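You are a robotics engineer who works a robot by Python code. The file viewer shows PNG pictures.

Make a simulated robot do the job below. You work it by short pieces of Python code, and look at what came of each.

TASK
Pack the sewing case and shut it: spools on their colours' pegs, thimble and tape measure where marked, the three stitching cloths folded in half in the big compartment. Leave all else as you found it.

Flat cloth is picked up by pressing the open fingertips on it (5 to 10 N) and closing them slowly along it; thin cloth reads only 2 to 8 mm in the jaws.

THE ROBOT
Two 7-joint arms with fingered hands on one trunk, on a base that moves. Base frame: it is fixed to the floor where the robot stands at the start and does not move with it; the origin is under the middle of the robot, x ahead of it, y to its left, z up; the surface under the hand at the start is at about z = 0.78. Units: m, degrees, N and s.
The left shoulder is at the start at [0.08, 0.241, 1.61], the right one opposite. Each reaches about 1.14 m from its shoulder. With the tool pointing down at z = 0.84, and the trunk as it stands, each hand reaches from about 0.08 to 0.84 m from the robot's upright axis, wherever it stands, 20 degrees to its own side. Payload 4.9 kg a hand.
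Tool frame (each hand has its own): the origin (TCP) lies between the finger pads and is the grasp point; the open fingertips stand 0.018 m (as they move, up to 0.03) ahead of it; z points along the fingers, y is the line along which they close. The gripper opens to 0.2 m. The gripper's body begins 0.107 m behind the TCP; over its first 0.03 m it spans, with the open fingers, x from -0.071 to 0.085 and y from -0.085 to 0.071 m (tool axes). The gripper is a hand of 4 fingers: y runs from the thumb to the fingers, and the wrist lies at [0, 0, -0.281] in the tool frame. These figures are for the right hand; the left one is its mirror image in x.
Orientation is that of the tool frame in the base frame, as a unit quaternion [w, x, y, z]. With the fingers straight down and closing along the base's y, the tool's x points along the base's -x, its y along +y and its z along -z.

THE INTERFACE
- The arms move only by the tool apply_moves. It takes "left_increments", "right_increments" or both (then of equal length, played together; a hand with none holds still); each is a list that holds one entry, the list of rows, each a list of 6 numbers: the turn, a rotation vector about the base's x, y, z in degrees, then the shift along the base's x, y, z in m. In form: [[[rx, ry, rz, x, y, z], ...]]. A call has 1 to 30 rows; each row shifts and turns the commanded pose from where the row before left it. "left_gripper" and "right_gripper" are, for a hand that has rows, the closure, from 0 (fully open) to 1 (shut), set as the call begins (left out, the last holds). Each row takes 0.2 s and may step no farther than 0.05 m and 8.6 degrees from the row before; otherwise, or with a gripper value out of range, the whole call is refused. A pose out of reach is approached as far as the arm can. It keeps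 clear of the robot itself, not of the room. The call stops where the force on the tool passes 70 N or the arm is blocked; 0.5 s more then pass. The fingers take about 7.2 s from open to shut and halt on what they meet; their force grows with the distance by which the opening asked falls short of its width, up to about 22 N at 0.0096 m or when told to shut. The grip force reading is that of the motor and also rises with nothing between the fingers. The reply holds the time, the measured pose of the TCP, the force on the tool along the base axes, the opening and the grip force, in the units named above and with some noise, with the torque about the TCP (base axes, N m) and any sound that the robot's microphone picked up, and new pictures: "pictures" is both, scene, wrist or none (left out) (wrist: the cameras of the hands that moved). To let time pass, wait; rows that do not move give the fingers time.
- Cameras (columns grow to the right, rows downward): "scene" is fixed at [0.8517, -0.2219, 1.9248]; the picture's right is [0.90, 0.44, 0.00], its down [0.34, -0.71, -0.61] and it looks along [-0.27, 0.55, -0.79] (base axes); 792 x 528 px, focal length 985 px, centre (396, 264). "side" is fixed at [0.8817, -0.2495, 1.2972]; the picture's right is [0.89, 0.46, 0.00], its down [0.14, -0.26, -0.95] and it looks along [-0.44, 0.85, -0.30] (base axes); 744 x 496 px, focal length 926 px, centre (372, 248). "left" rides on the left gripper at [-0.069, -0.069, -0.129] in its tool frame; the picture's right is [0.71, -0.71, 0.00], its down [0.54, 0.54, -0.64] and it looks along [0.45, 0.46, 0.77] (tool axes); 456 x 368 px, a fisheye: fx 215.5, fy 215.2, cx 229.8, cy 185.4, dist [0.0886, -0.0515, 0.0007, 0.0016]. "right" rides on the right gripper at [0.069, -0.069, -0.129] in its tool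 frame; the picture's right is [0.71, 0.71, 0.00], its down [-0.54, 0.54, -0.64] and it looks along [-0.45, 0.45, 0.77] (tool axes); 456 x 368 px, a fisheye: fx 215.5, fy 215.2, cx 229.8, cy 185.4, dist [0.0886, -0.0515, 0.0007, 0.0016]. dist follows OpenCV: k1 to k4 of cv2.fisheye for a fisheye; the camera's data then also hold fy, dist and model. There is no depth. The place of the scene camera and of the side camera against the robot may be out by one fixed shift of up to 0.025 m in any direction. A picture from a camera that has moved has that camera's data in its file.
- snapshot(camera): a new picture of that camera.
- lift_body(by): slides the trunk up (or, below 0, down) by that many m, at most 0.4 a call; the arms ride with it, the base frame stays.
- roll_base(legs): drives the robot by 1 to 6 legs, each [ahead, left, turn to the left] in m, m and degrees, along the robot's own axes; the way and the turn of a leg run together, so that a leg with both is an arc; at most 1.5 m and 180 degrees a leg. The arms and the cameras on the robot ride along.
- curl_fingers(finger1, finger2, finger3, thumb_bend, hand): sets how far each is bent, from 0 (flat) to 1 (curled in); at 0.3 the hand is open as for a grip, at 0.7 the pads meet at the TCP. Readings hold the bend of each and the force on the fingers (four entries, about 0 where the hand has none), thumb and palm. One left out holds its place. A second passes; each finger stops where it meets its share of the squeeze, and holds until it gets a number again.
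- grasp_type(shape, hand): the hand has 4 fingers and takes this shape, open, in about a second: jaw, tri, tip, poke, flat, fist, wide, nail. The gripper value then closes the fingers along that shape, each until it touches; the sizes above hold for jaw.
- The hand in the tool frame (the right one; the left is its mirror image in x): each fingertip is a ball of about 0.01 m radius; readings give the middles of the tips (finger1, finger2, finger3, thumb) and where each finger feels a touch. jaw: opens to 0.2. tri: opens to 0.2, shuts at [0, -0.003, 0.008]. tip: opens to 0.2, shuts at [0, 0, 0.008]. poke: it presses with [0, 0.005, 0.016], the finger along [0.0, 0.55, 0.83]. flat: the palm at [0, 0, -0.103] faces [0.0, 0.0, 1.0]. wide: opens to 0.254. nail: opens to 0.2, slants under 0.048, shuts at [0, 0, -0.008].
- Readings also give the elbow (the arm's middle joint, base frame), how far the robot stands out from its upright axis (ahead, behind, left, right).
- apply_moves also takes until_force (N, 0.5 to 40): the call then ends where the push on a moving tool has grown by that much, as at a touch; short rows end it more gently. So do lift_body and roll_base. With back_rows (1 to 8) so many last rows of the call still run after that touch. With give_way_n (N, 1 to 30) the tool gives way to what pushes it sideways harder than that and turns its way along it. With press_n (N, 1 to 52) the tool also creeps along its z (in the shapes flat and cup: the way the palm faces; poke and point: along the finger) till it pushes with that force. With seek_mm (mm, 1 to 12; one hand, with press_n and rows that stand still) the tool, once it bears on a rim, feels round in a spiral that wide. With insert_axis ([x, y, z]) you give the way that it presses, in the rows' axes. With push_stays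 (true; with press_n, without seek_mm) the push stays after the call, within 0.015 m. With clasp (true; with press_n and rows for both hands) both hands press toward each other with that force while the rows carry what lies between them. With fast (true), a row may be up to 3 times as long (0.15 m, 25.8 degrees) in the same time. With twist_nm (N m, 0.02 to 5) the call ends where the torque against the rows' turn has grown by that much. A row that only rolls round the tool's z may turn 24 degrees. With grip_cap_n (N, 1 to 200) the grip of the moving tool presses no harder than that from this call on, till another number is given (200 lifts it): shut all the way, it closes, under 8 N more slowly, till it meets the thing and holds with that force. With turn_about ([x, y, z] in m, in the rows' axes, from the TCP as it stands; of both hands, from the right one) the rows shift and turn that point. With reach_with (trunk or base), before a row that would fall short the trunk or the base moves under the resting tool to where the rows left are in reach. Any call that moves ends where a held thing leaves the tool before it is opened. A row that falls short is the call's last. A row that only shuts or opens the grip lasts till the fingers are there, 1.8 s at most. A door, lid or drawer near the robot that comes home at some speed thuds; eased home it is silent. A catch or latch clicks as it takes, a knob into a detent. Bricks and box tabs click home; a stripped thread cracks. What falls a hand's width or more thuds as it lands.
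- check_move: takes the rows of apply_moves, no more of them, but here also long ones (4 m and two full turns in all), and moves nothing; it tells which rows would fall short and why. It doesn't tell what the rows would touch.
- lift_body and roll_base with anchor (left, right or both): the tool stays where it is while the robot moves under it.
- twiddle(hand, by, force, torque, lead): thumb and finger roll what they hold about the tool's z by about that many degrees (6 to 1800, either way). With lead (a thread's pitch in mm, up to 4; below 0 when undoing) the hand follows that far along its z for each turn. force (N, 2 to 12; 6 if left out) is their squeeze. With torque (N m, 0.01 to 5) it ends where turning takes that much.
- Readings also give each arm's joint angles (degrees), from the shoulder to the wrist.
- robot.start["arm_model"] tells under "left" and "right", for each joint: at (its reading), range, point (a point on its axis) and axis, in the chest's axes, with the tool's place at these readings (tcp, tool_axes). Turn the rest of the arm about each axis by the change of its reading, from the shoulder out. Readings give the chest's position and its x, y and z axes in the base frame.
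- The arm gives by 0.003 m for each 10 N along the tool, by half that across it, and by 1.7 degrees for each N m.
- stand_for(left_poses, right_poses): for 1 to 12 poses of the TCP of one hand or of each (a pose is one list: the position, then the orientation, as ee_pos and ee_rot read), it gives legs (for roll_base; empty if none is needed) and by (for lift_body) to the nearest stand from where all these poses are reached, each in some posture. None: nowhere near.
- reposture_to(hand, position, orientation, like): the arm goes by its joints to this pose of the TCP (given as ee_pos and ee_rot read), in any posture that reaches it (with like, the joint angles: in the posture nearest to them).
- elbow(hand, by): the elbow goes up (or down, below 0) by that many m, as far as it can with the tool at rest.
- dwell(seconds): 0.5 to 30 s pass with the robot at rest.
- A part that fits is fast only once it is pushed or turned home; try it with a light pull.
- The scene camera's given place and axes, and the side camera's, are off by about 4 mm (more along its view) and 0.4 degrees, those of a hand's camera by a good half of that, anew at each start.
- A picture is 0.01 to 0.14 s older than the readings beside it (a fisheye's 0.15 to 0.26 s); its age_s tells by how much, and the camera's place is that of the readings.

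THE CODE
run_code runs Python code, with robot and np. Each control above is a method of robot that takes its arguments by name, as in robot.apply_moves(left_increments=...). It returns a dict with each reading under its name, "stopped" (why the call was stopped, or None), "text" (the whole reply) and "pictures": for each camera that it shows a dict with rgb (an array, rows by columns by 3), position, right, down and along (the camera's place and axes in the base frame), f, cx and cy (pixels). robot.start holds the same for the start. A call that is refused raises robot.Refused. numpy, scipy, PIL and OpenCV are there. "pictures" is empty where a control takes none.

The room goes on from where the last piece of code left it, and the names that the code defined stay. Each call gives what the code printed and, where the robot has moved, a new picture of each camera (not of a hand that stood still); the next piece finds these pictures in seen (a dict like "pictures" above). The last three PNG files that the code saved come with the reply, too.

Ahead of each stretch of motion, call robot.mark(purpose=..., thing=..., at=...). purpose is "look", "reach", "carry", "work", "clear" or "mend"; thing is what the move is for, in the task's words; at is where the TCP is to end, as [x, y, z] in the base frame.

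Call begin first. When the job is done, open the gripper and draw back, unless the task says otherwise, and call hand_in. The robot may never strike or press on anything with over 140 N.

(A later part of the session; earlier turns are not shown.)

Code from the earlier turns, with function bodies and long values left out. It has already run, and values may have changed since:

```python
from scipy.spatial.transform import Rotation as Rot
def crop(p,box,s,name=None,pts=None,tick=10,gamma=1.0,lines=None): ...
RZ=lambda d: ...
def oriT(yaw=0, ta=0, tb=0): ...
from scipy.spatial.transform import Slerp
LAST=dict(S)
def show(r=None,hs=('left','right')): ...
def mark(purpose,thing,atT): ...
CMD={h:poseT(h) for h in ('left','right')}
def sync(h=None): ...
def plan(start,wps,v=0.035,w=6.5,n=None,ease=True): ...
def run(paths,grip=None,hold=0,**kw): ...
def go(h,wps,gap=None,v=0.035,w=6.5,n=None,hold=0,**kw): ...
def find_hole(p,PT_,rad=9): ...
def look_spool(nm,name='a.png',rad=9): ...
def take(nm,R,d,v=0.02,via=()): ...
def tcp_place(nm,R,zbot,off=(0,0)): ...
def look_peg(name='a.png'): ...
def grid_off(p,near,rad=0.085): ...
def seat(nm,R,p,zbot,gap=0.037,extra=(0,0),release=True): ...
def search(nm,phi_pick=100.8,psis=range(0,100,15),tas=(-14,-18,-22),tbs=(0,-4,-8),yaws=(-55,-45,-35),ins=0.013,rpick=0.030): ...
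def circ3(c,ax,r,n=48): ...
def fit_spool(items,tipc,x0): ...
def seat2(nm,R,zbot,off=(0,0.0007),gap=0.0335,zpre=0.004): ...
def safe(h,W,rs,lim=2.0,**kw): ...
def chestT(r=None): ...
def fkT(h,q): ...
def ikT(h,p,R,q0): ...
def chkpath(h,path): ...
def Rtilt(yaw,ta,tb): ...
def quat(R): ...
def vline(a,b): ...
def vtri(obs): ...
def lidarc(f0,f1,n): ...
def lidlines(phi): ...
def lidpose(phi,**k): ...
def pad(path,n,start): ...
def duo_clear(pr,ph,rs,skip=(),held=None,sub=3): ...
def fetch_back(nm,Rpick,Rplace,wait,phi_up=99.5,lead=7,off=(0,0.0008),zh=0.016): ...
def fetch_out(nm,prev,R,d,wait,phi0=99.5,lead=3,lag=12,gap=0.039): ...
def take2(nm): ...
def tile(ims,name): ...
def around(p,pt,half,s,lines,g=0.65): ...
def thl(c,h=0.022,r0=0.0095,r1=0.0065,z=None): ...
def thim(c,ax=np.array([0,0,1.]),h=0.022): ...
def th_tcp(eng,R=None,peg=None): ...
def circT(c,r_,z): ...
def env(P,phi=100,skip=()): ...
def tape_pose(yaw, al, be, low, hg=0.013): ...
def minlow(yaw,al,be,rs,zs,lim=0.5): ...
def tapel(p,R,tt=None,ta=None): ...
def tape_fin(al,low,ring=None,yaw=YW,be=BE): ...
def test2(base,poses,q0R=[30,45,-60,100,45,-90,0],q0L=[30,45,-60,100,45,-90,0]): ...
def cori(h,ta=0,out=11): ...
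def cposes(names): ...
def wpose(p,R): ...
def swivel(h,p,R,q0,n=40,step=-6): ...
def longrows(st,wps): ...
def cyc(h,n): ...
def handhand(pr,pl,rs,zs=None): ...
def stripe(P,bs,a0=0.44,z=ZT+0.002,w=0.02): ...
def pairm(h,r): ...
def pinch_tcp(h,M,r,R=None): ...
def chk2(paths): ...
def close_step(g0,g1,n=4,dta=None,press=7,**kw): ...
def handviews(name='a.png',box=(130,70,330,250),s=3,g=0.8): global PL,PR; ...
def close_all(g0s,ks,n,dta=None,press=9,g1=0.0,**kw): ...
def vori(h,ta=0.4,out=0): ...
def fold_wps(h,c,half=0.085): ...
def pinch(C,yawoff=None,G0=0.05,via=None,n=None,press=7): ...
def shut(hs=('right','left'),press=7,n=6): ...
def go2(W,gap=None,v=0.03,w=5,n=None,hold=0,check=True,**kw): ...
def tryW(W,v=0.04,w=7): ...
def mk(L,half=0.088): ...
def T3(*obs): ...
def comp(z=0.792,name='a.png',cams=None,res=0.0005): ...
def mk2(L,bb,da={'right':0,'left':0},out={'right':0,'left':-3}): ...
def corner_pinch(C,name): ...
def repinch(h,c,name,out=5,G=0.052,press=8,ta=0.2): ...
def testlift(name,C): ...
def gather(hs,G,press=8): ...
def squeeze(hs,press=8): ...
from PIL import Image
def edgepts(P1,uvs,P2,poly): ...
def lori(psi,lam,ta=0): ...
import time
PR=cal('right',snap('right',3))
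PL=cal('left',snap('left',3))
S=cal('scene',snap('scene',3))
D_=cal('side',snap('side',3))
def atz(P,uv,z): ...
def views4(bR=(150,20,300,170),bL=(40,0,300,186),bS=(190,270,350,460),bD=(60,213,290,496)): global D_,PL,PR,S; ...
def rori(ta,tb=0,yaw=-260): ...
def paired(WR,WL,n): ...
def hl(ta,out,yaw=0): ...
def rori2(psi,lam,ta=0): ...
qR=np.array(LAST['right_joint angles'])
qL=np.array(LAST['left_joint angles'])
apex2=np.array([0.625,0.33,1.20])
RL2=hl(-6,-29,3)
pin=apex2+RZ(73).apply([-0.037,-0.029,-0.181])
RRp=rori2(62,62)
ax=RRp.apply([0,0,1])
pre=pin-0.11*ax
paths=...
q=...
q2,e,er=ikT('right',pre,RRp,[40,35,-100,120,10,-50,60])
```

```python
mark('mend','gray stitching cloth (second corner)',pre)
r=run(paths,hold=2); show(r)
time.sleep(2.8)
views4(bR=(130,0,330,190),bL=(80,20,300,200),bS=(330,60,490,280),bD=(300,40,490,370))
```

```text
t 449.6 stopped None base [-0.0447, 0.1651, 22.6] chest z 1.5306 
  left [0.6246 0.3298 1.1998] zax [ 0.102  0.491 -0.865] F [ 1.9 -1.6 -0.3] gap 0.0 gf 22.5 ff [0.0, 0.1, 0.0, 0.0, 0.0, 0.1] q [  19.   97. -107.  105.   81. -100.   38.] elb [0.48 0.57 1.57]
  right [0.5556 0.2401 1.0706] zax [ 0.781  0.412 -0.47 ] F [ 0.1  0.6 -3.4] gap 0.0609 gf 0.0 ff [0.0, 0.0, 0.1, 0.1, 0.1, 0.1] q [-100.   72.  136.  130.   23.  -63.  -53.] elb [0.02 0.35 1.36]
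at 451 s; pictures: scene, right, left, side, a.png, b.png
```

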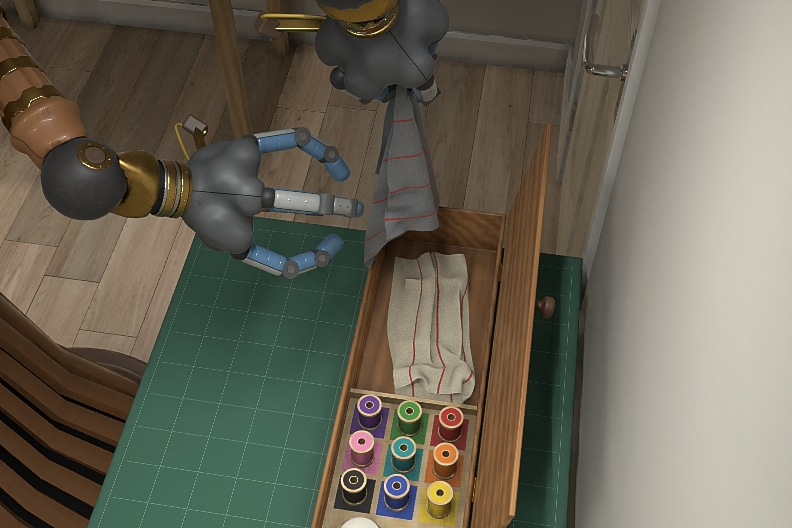

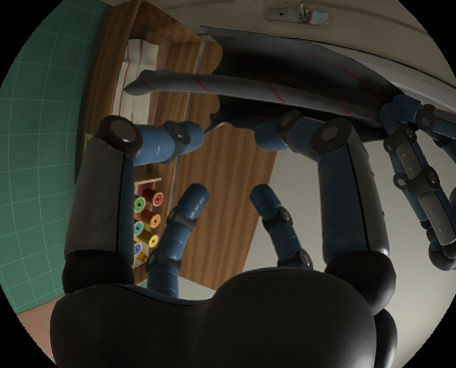

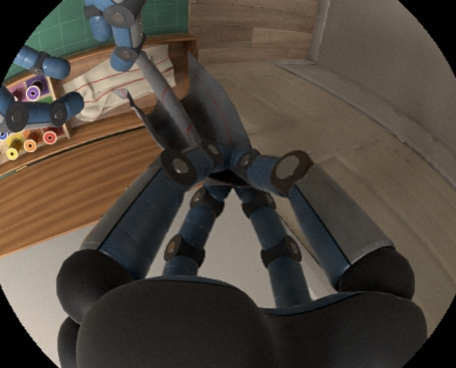

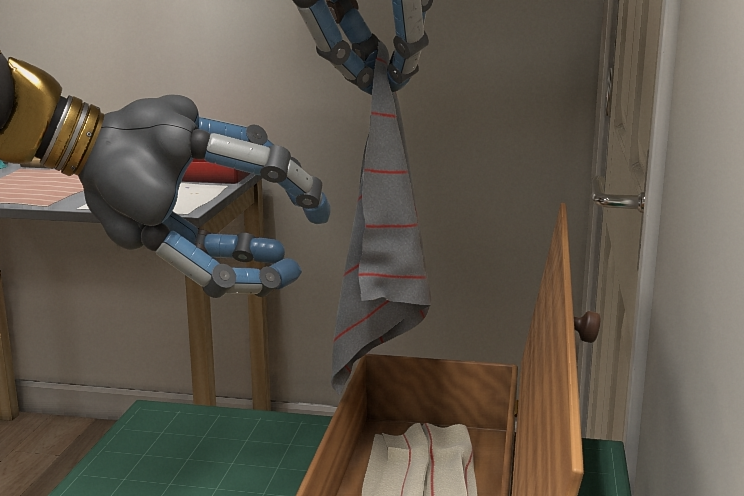

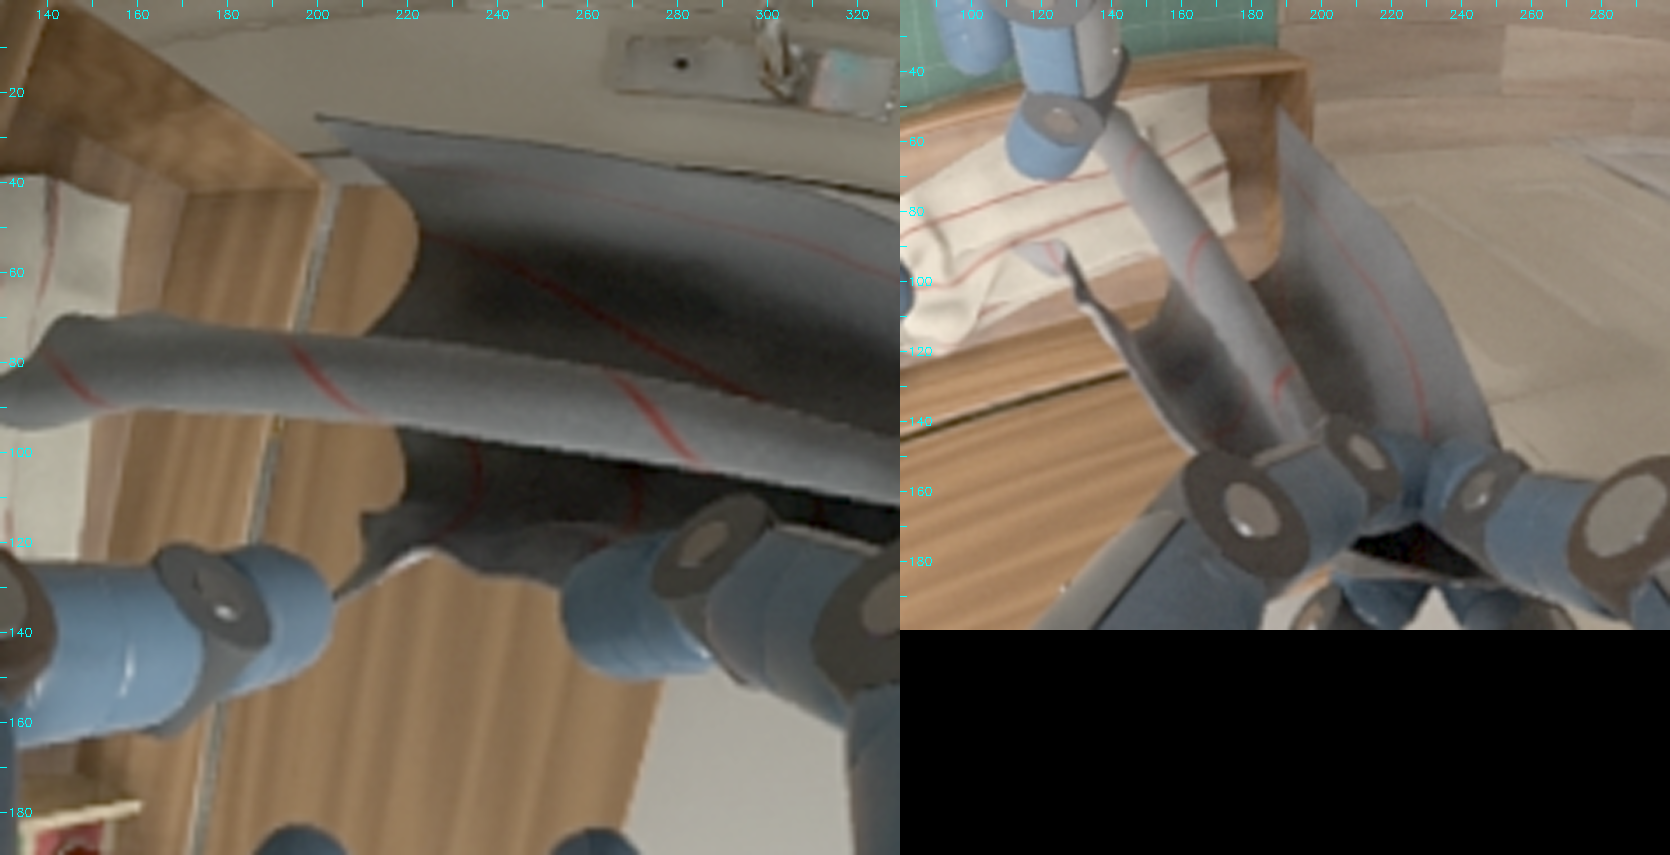

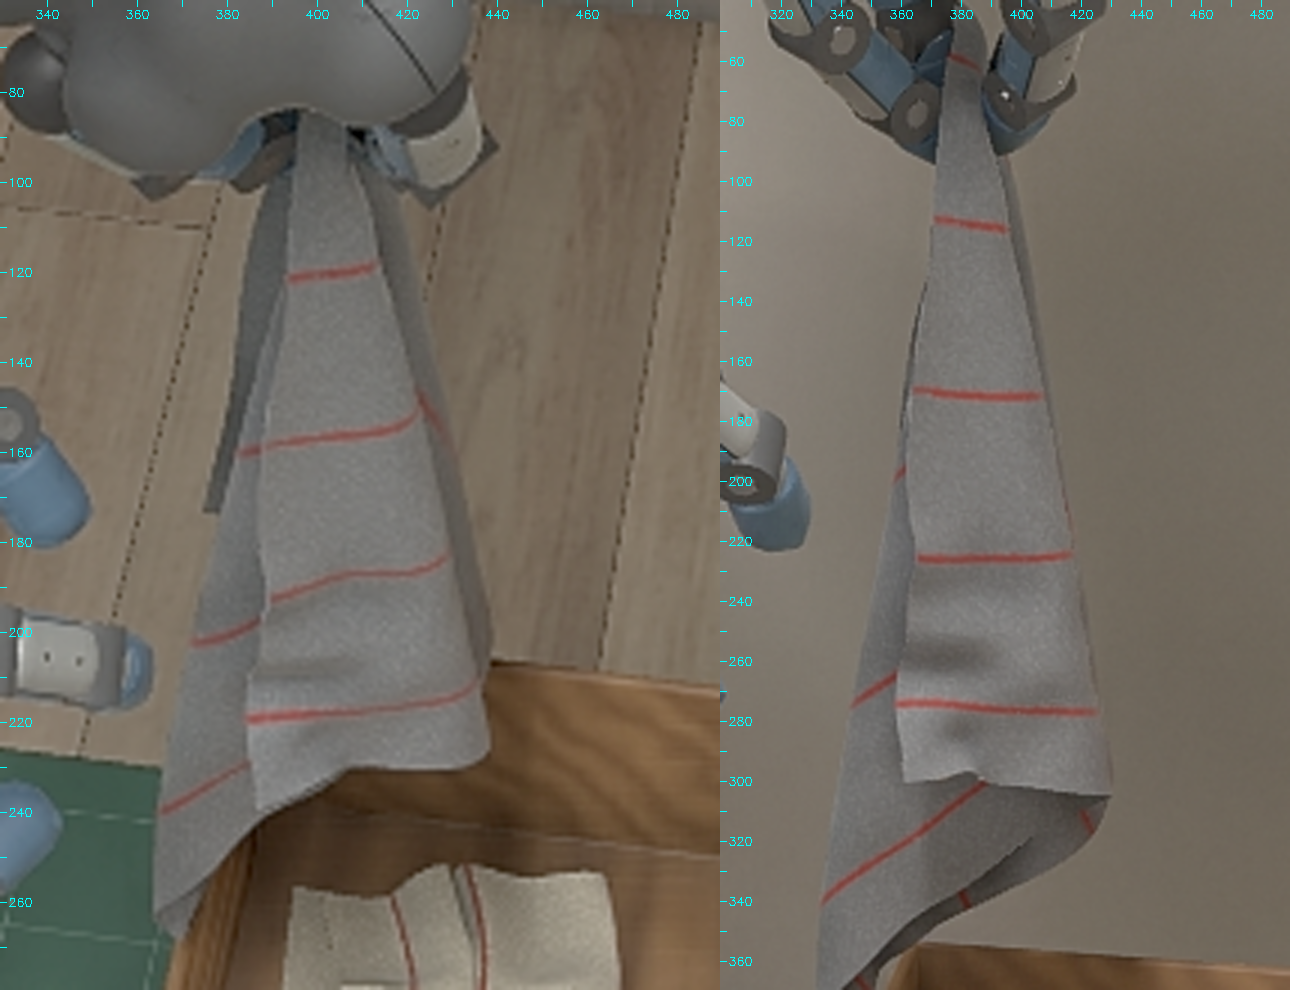

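```python
print('corner'); T3((S,(386,239.5)),(D_,(361,300)),(PR,(203,133)))
print('s1 end'); T3((S,(383.5,219.5)),(D_,(358,274)),(PR,(225,121.5)))
print('s2 end'); T3((S,(389,193)),(D_,(365,225.5)))
print('stripe1'); edgepts(S,[(392,218.6),(400,218),(410,217.3),(420,216.3),(430,214.5)],D_,[(358,274),(370,274),(382,275),(400,276.3),(424,276.5)])
print('lobe'); T3((S,(371.5,202.5)),(D_,(343,275)),(PR,(203,85)))
```

```text
corner
[0.618  0.2601 1.0001] [[ 0.7 -1.2]
 [-0.3  0.5]
 [-0.7  0.8]]
s1 end
[0.6136 0.2753 1.0221] [[ 1.5 -2.9]
 [ 0.9 -2.4]
 [-5.   2.5]]
s2 end
[0.6192 0.275  1.0661] [[ 0.3 -0. ]
 [-0.4  0. ]]
stripe1
(392, 218.6) [0.6221 0.2749 1.0205] 0.0
(400, 218) [0.6313 0.2786 1.0191] 0.0
(410, 217.3) [0.6427 0.2832 1.0172] 0.0
(420, 216.3) [0.6542 0.288  1.0156] 0.0
(430, 214.5) [0.6656 0.2941 1.0141] 0.0
lobe
[0.5908 0.31   1.0053] [[ 0.2 -0.5]
 [-0.2  0.4]
 [-0.1  0.3]]
at 451 s; pictures: none, as the robot has not moved
```

```python
sync()
RRp=rori2(66,62); ax=RRp.apply([0,0,1]); pin=np.array([0.637,0.281,1.019])-0.008*ax
def hr(ta,out,yaw=0): return oriT(-45+yaw,ta,-out)
def spreadW(pR0,RR0psi,lam0,pL0,RL0,pL1,RL1,rad0,rad1,ta1=-10,out1=4,k=6):
    rel0=pR0-pL0; th0=np.degrees(np.arctan2(-rel0[1],-rel0[2])); WR=[];WL=[]
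    for s in np.linspace(0,1,k+1)[1:]:
        pl=pL0+(pL1-pL0)*np.array([s,s,s**1.5]); th=np.radians(th0+(90-th0)*s); rad=rad0+(rad1-rad0)*s
        WL.append((pl,Slerp([0,1],Rot.concatenate([RL0,RL1]))(s)))
        WR.append((pl+[rel0[0]*(1-s),-rad*np.sin(th),-rad*np.cos(th)],RZ(-RR0psi*(1-s))*cori('right',ta1*s,lam0+(out1-lam0)*s)))
    return WR,WL
pL0,RL0=CMD['left']; print(pin,np.linalg.norm(pin-pL0))
WR,WL=spreadW(pin,66,62,pL0,RL0,np.array([0.64,0.382,1.12]),hl(-10,3),0.183,0.19)
WRa=[(pin,RRp)]+WR; WLa=[(pL0,RL0)]+WL
for p,ta in [((0.615,1.03),-10),((0.67,0.96),-20),((0.722,0.89),-28),((0.69,0.87),-10),((0.64,0.835),8)]:
    WRa.append((np.array([p[0],0.19,p[1]]),hr(ta,0))); WLa.append((np.array([p[0],0.382,p[1]]),hl(ta,-2)))
print(robot.check_move(right_increments=[longrows(CMD['right'],WRa)],left_increments=[longrows(CMD['left'],WLa)])['text'].split('\n')[0])
print([handhand([a_],[b_],[0.012]*4) for a_,b_ in zip(WRa,WLa)])
```

```text
[0.6305 0.2781 1.0228] 0.18453144615758438
every row is in reach
[np.float64(70.5), np.float64(62.6), np.float64(67.3), np.float64(76.3), np.float64(78.6), np.float64(72.6), np.float64(67.1), np.float64(49.8), np.float64(49.8), np.float64(49.9), np.float64(49.8), np.float64(49.8)]
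at 451 s; pictures: scene, side
```

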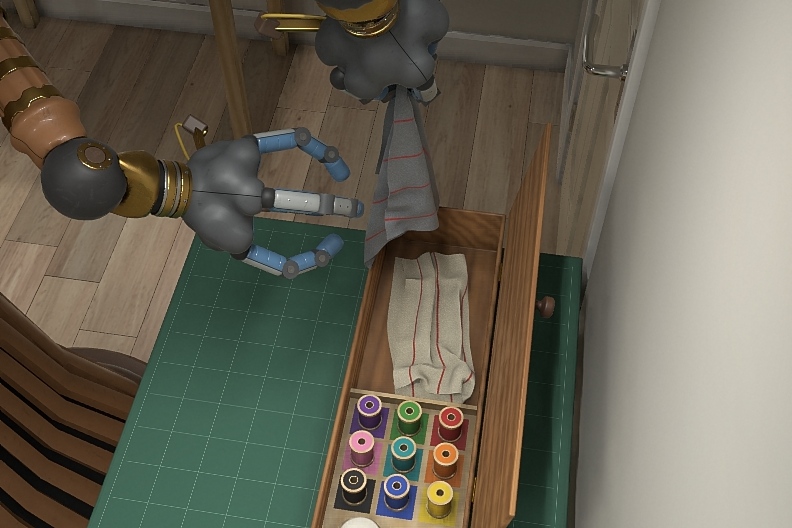

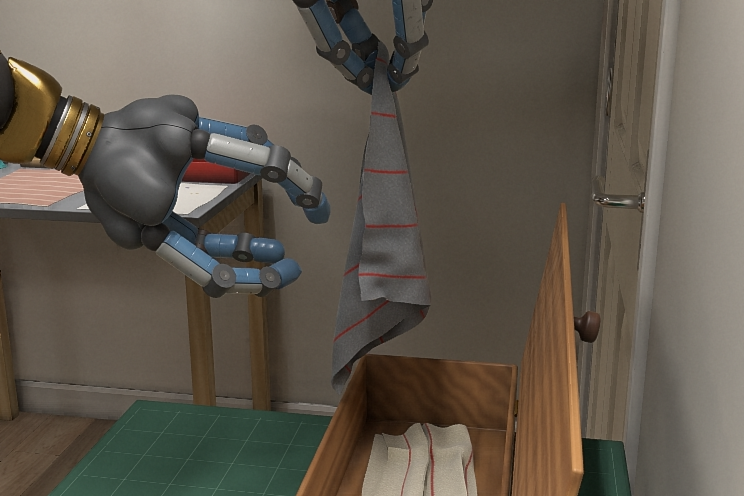

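```python
mark('mend','gray stitching cloth (second corner)',pin)
r=go('right',[(pin-0.05*ax+[0.001,-0.003,0],RRp),(pin,RRp)],gap=0.052,n=8,hold=1)
time.sleep(1)
views4(bR=(130,40,330,240),bL=(80,20,300,200),bS=(330,60,490,280),bD=(300,40,490,370))
```

```text
t 452.8 stopped None base [-0.0447, 0.1651, 22.6] chest z 1.5308 
  right [0.6311 0.2782 1.0223] zax [ 0.804  0.357 -0.475] F [-1.2 -0.6 -0.8] gap 0.0525 gf 0.0 ff [0.0, 0.1, 0.0, 0.0, 0.1, 0.0] q [-92.  70. 131. 115.  22. -51. -55.] elb [0.08 0.35 1.35]
   err [ 0.5  0.1 -0.5]
at 456 s; pictures: scene, right, side, a.png, b.png
```

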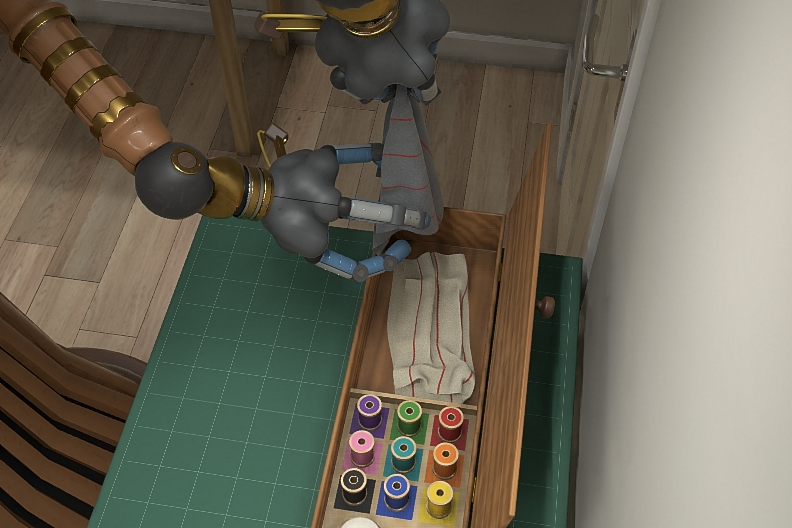

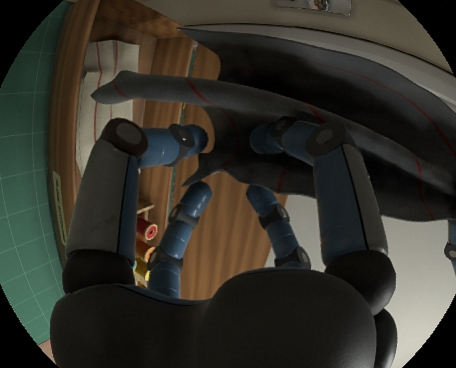

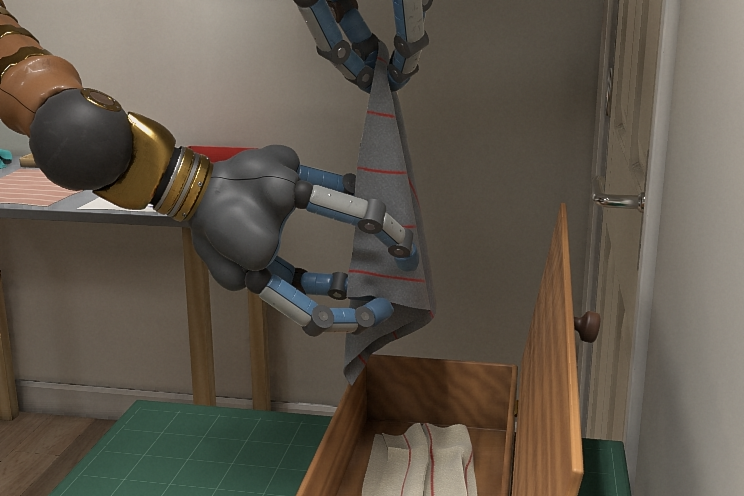

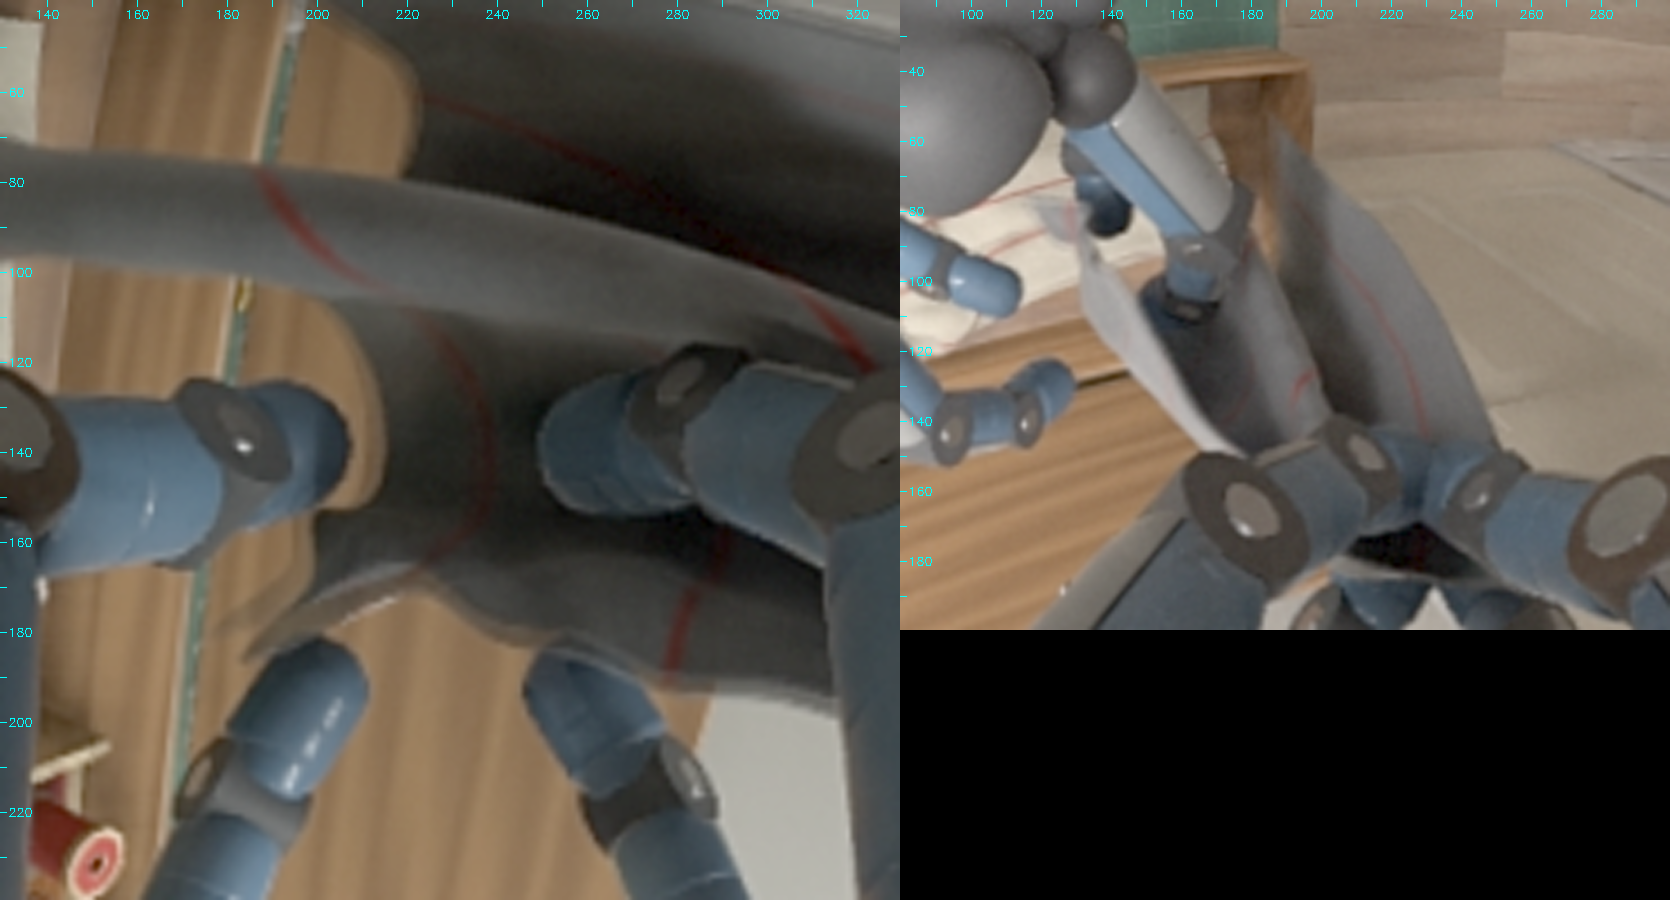

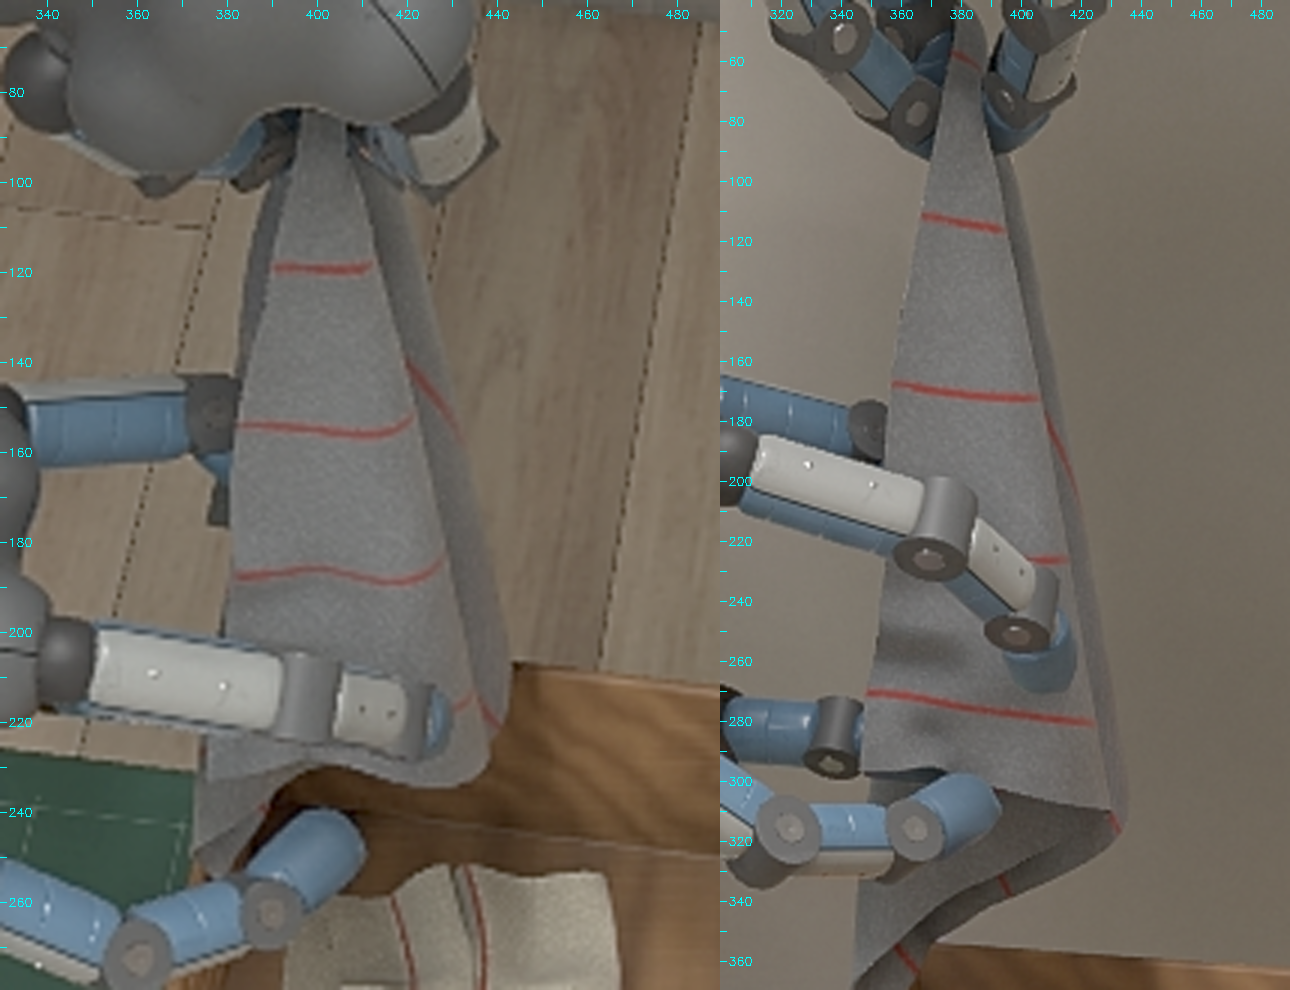

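```python
sync()
p0,R0=CMD['right']; d=np.array([-0.003,0.005,0.004])
mark('mend','gray stitching cloth (pinch the second corner)',p0+d)
r=run({'right':[(p0+d*k,R0) for k in (0.6,1)]},{'right':0.0},hold=10,grip_cap_n=200); show(r); print(r['right_fingertips'])
views4(bR=(130,40,330,240),bL=(80,20,300,200),bS=(330,60,490,280),bD=(300,40,490,370))
```

```text
t 458.8 stopped None base [-0.0447, 0.1651, 22.6] chest z 1.5308 
  left [0.6248 0.3302 1.2   ] zax [ 0.099  0.491 -0.865] F [ 1.6 -1.  -1.5] gap 0.0 gf 21.8 ff [0.1, 0.1, 0.1, 0.0, 0.1, 0.0] q [  19.   97. -107.  105.   81. -100.   38.] elb [0.48 0.57 1.57]
  right [0.6278 0.2829 1.0268] zax [ 0.805  0.357 -0.473] F [-0.9 -0.8 -1.6] gap 0.0 gf 21.6 ff [0.0, 0.0, 0.0, 0.0, 0.1, 0.0] q [-93.  70. 131. 115.  21. -51. -55.] elb [0.07 0.35 1.35]
[[0.0088, -0.0026, 0.0131], [-0.0009, 0.0093, 0.0129], [-0.011, 0.001, 0.0137], [-0.0001, -0.0112, 0.0096]]
at 464 s; pictures: scene, right, side, a.png, b.png
```

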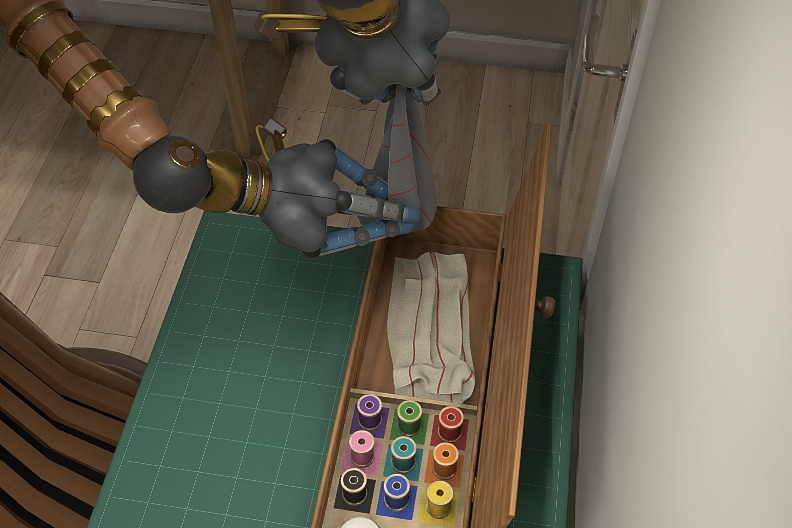

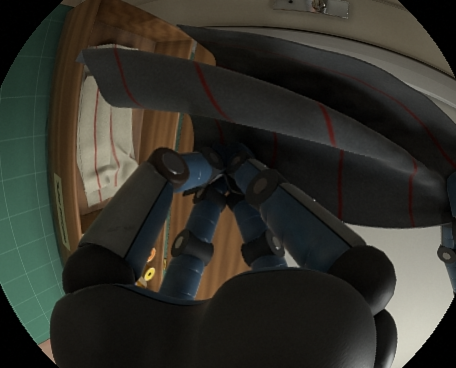

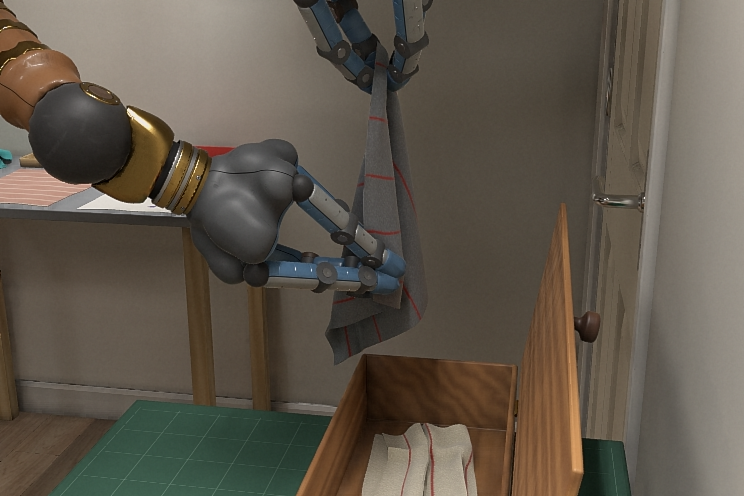

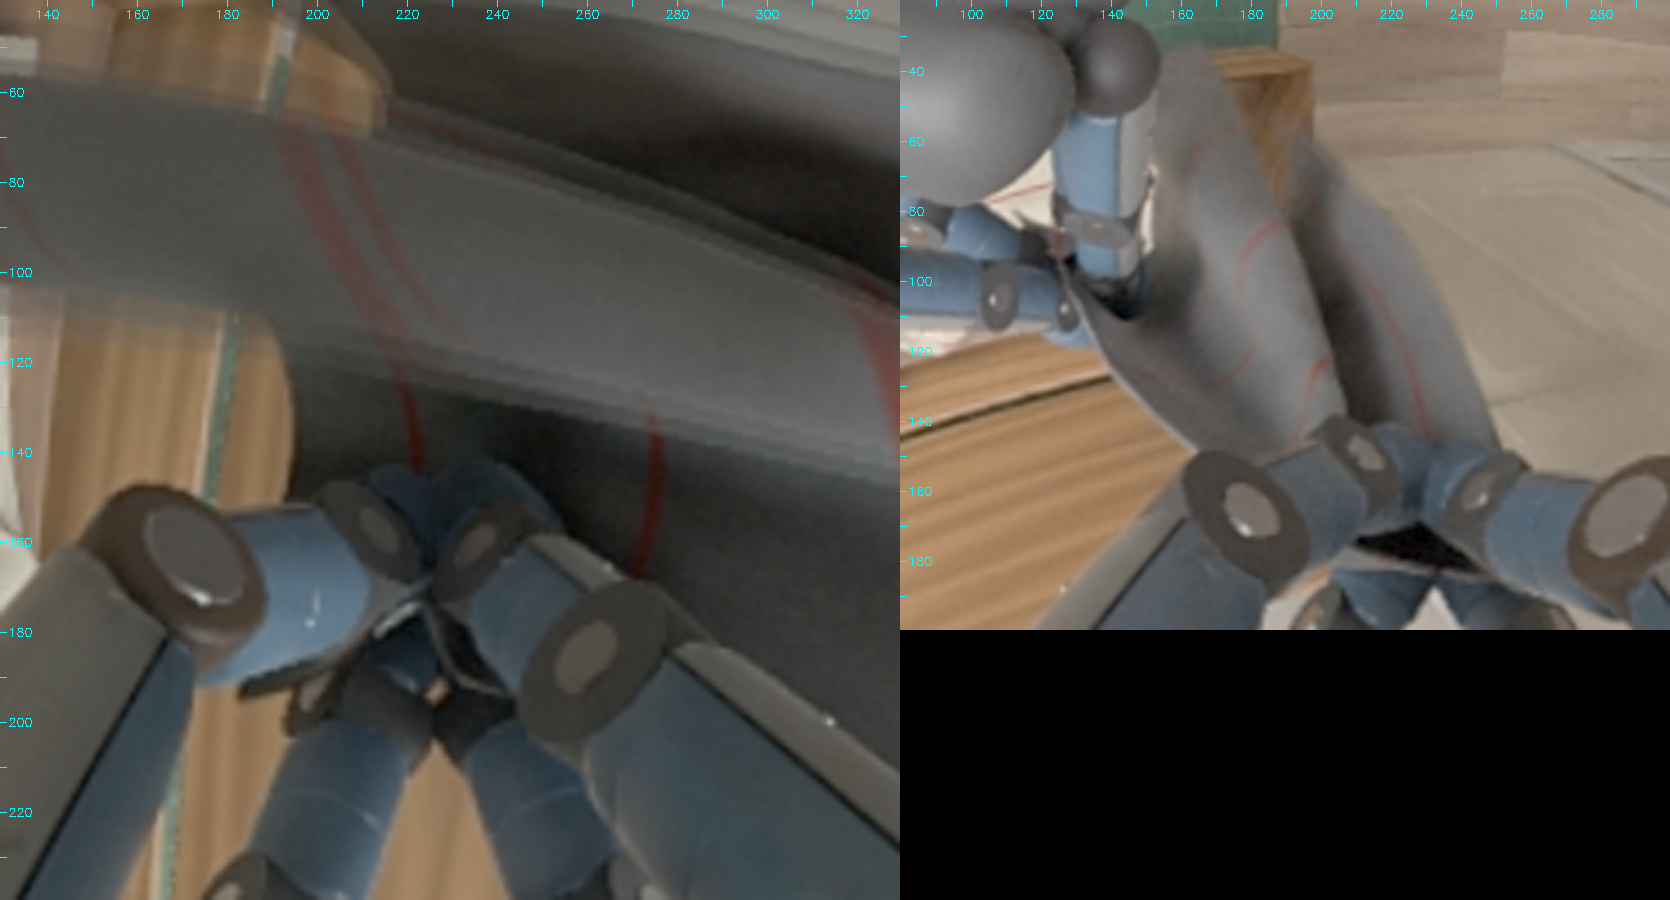

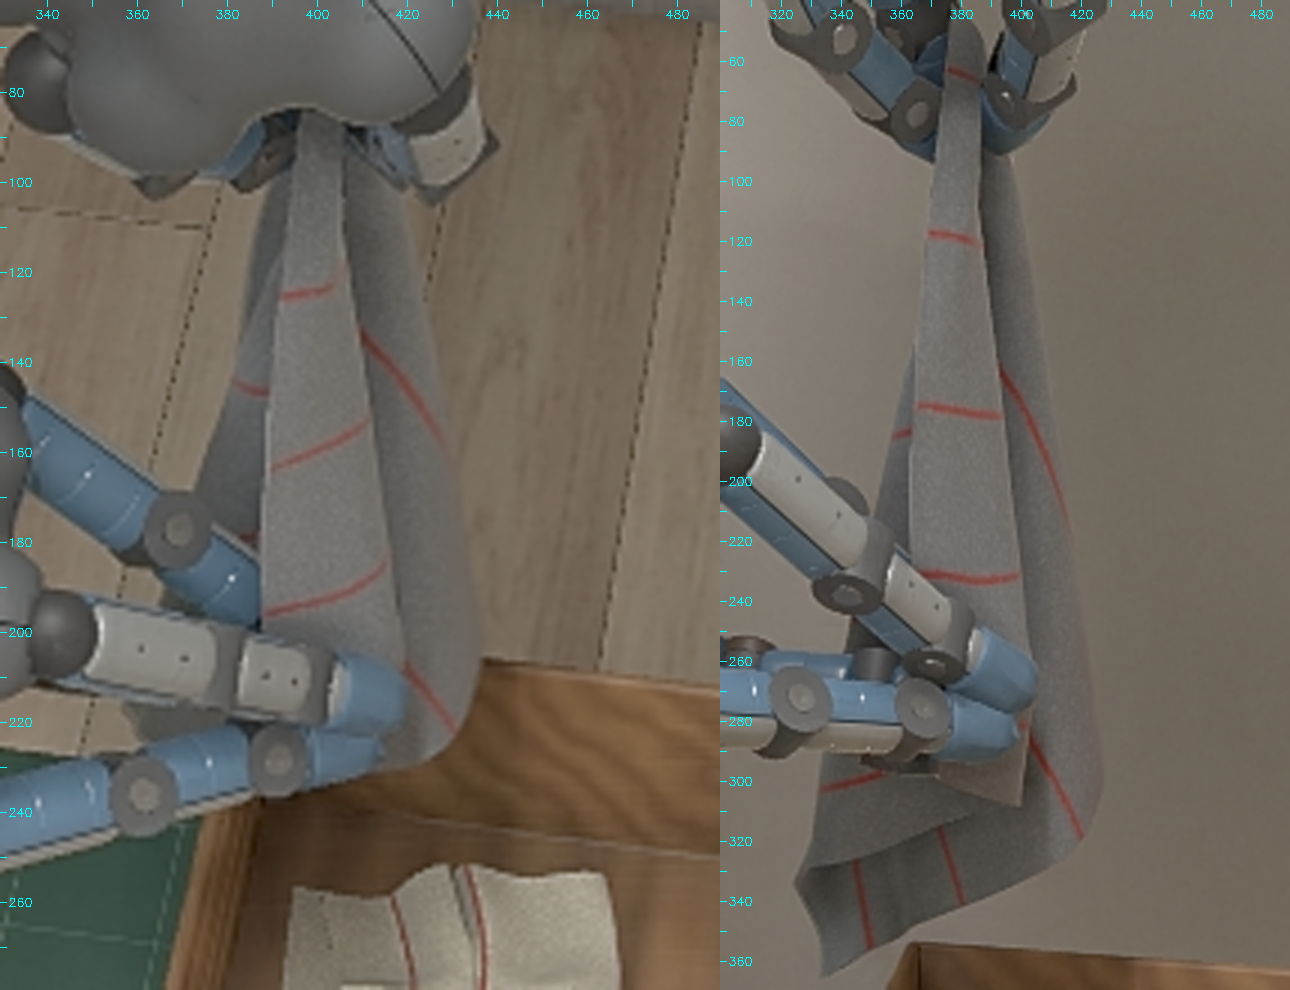

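```python
sync()
pL0,RL0=CMD['left']; pR0=CMD['right'][0]; print(np.linalg.norm(pR0-pL0))
WR,WL=spreadW(pR0,66,62,pL0,RL0,np.array([0.645,0.380,1.125]),hl(-10,4),0.178,0.186,out1=5)
paths=paired(WR,WL,22)
print(np.round([np.linalg.norm(a[0]-b[0]) for a,b in zip(paths['right'],paths['left'])],3))
ck=chk2(paths); print(handhand(paths['right'],paths['left'],[0.012]*4),ck)
if ck.startswith('every'):
    mark('carry','gray stitching cloth',WR[-1][0])
    r=run(paths,hold=2); show(r)
    time.sleep(2.8)
    views4(bR=(130,0,400,200),bL=(60,0,330,220),bS=(330,100,500,400),bD=(300,100,520,480))
```

```text
0.17955099554165663
[0.179 0.179 0.179 0.179 0.18  0.18  0.18  0.181 0.181 0.182 0.182 0.182 0.183 0.183 0.183 0.184 0.184 0.185 0.185 0.185 0.186 0.186]
58.6 every row is in reach
t 471.7 stopped None base [-0.0447, 0.1651, 22.6] chest z 1.5305 
  left [0.6447 0.3792 1.1258] zax [ 0.176 -0.071 -0.982] F [ 0.5 -1.7  0.5] gap 0.0 gf 22.0 ff [0.1, 0.0, 0.1, 0.0, 0.1, 0.0] q [  45.   86. -104.  112.   73.  -70.   20.] elb [0.37 0.74 1.49]
  right [0.6449 0.1946 1.1252] zax [ 0.168  0.09  -0.982] F [ 0.6  0.5 -2. ] gap 0.0 gf 22.6 ff [0.0, 0.0, 0.0, 0.0, 0.0, 0.0] q [-74.  60.  84. 112. -54. -99. -69.] elb [0.22 0.31 1.31]
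at 478 s; pictures: scene, right, left, side, b.png
```

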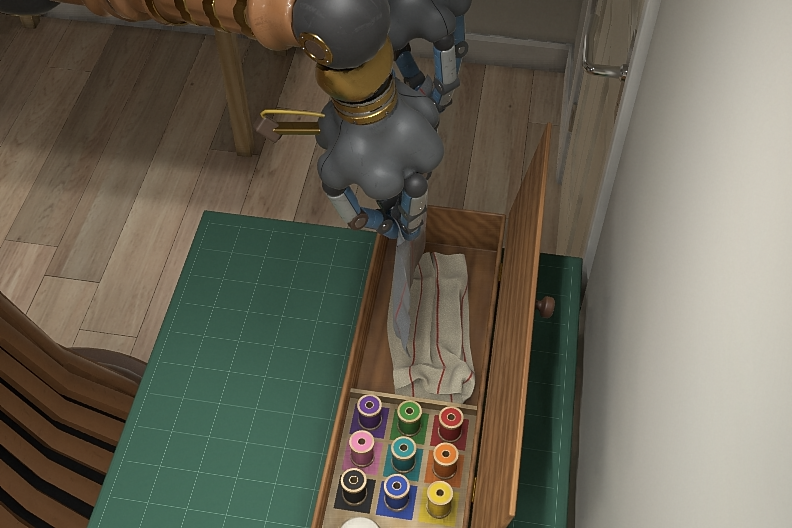

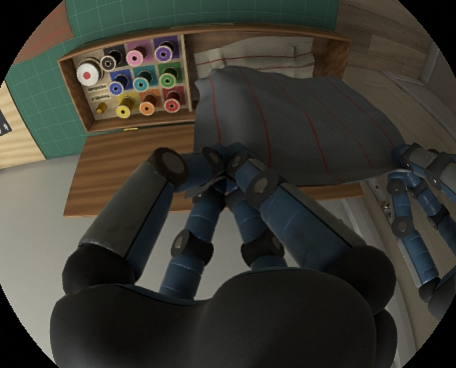

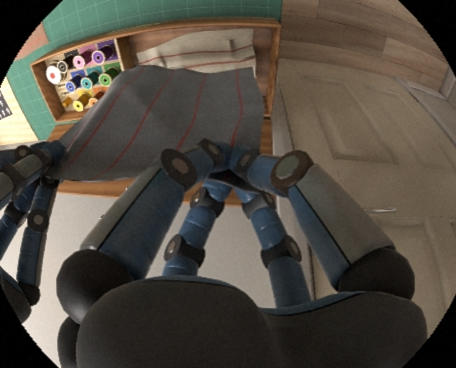

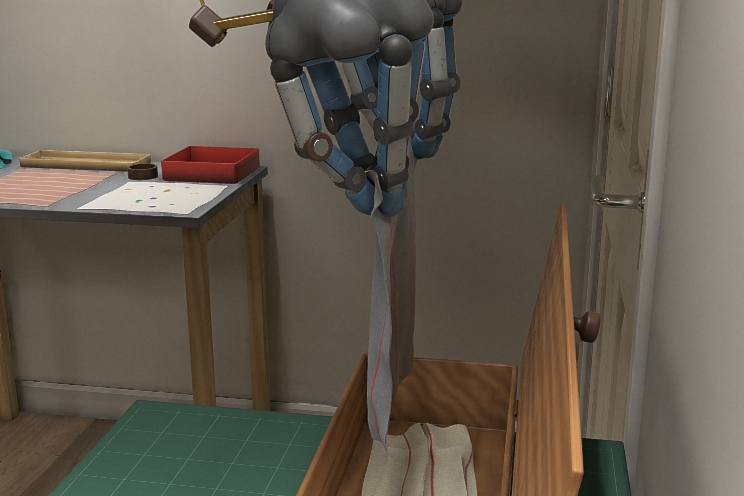

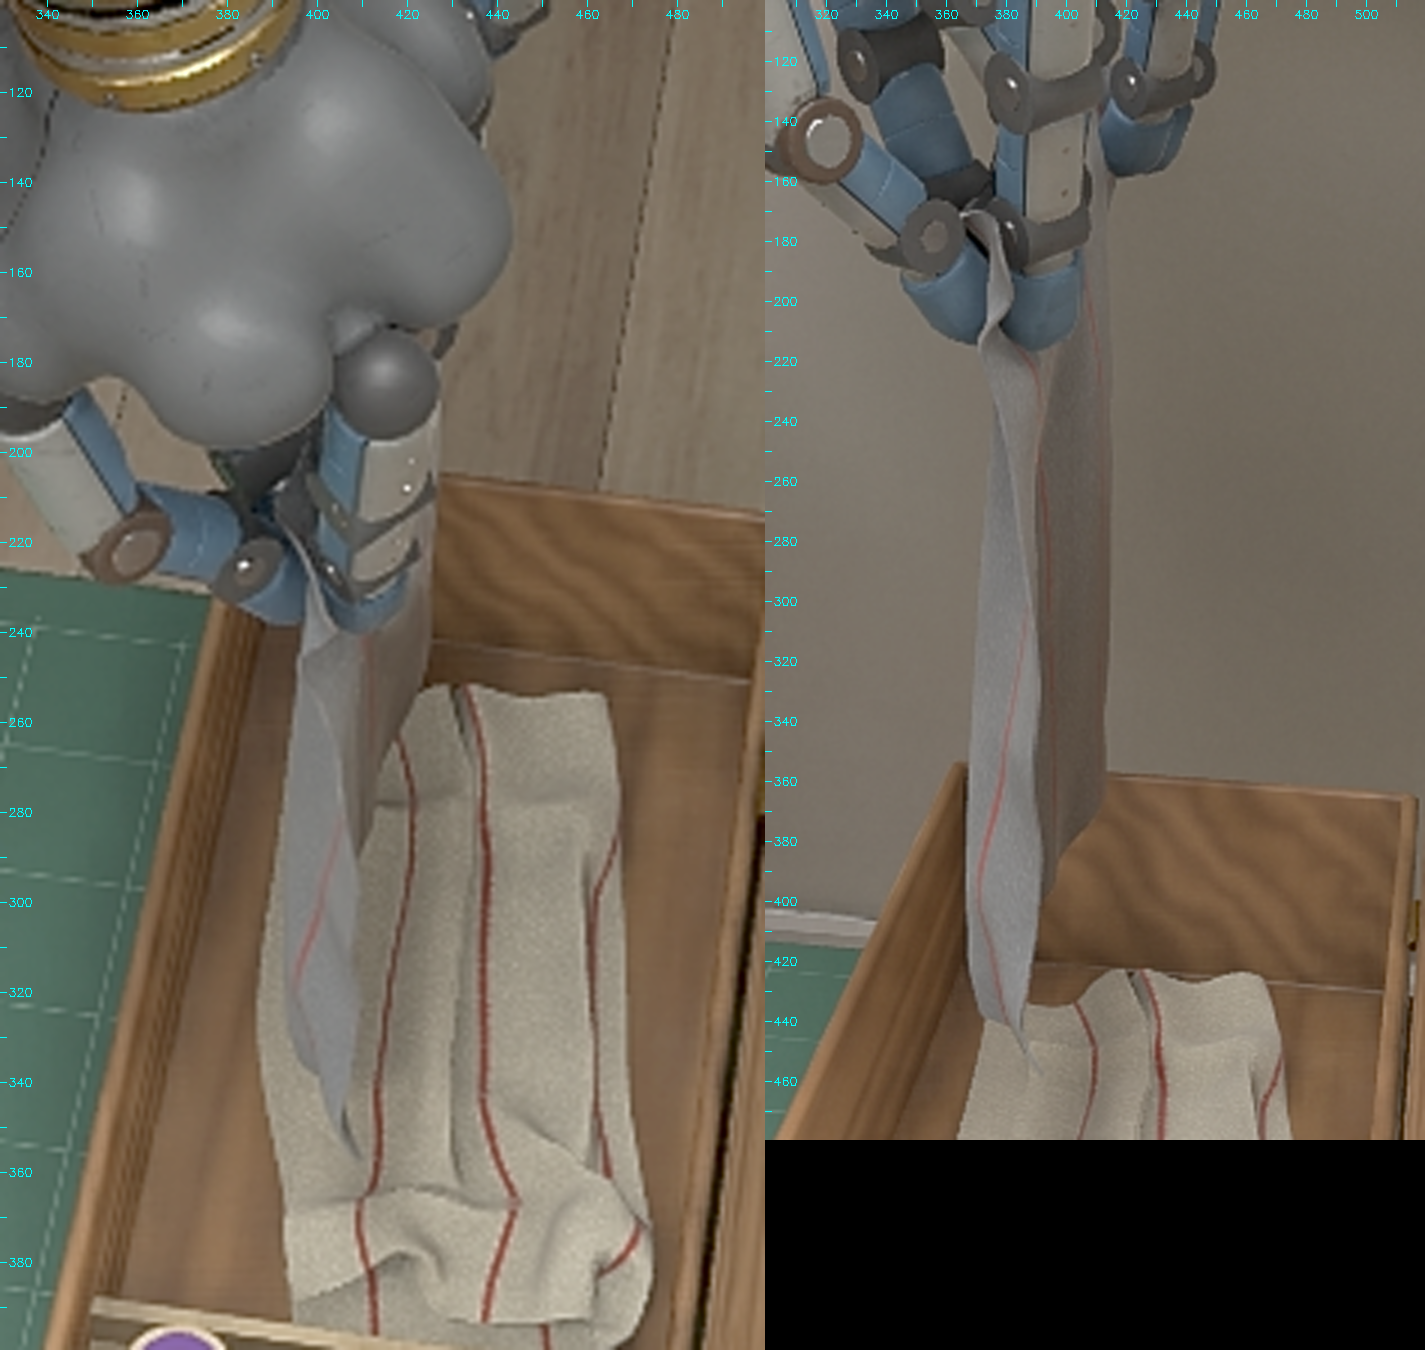

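```python
Image.fromarray(np.vstack([crop(PR,(180,50,360,110),7,gamma=0.6),crop(PL,(100,45,280,105),7,gamma=0.6)])).save('a.png')
print('lower right'); T3((S,(409,356.5)),(D_,(387,451)),(PR,(194,82)))
print('lower left'); T3((PL,(255,69)),(PR,(343,82)))
```

```text
lower right
[0.6607 0.1578 0.9081] [[-1.3 -1.6]
 [ 1.5  1.8]
 [-0.5  0.4]]
lower left
[0.6415 0.398  0.9312] [[-0.3  3. ]
 [ 0.3 -2.6]]
at 478 s; pictures: a.png
```

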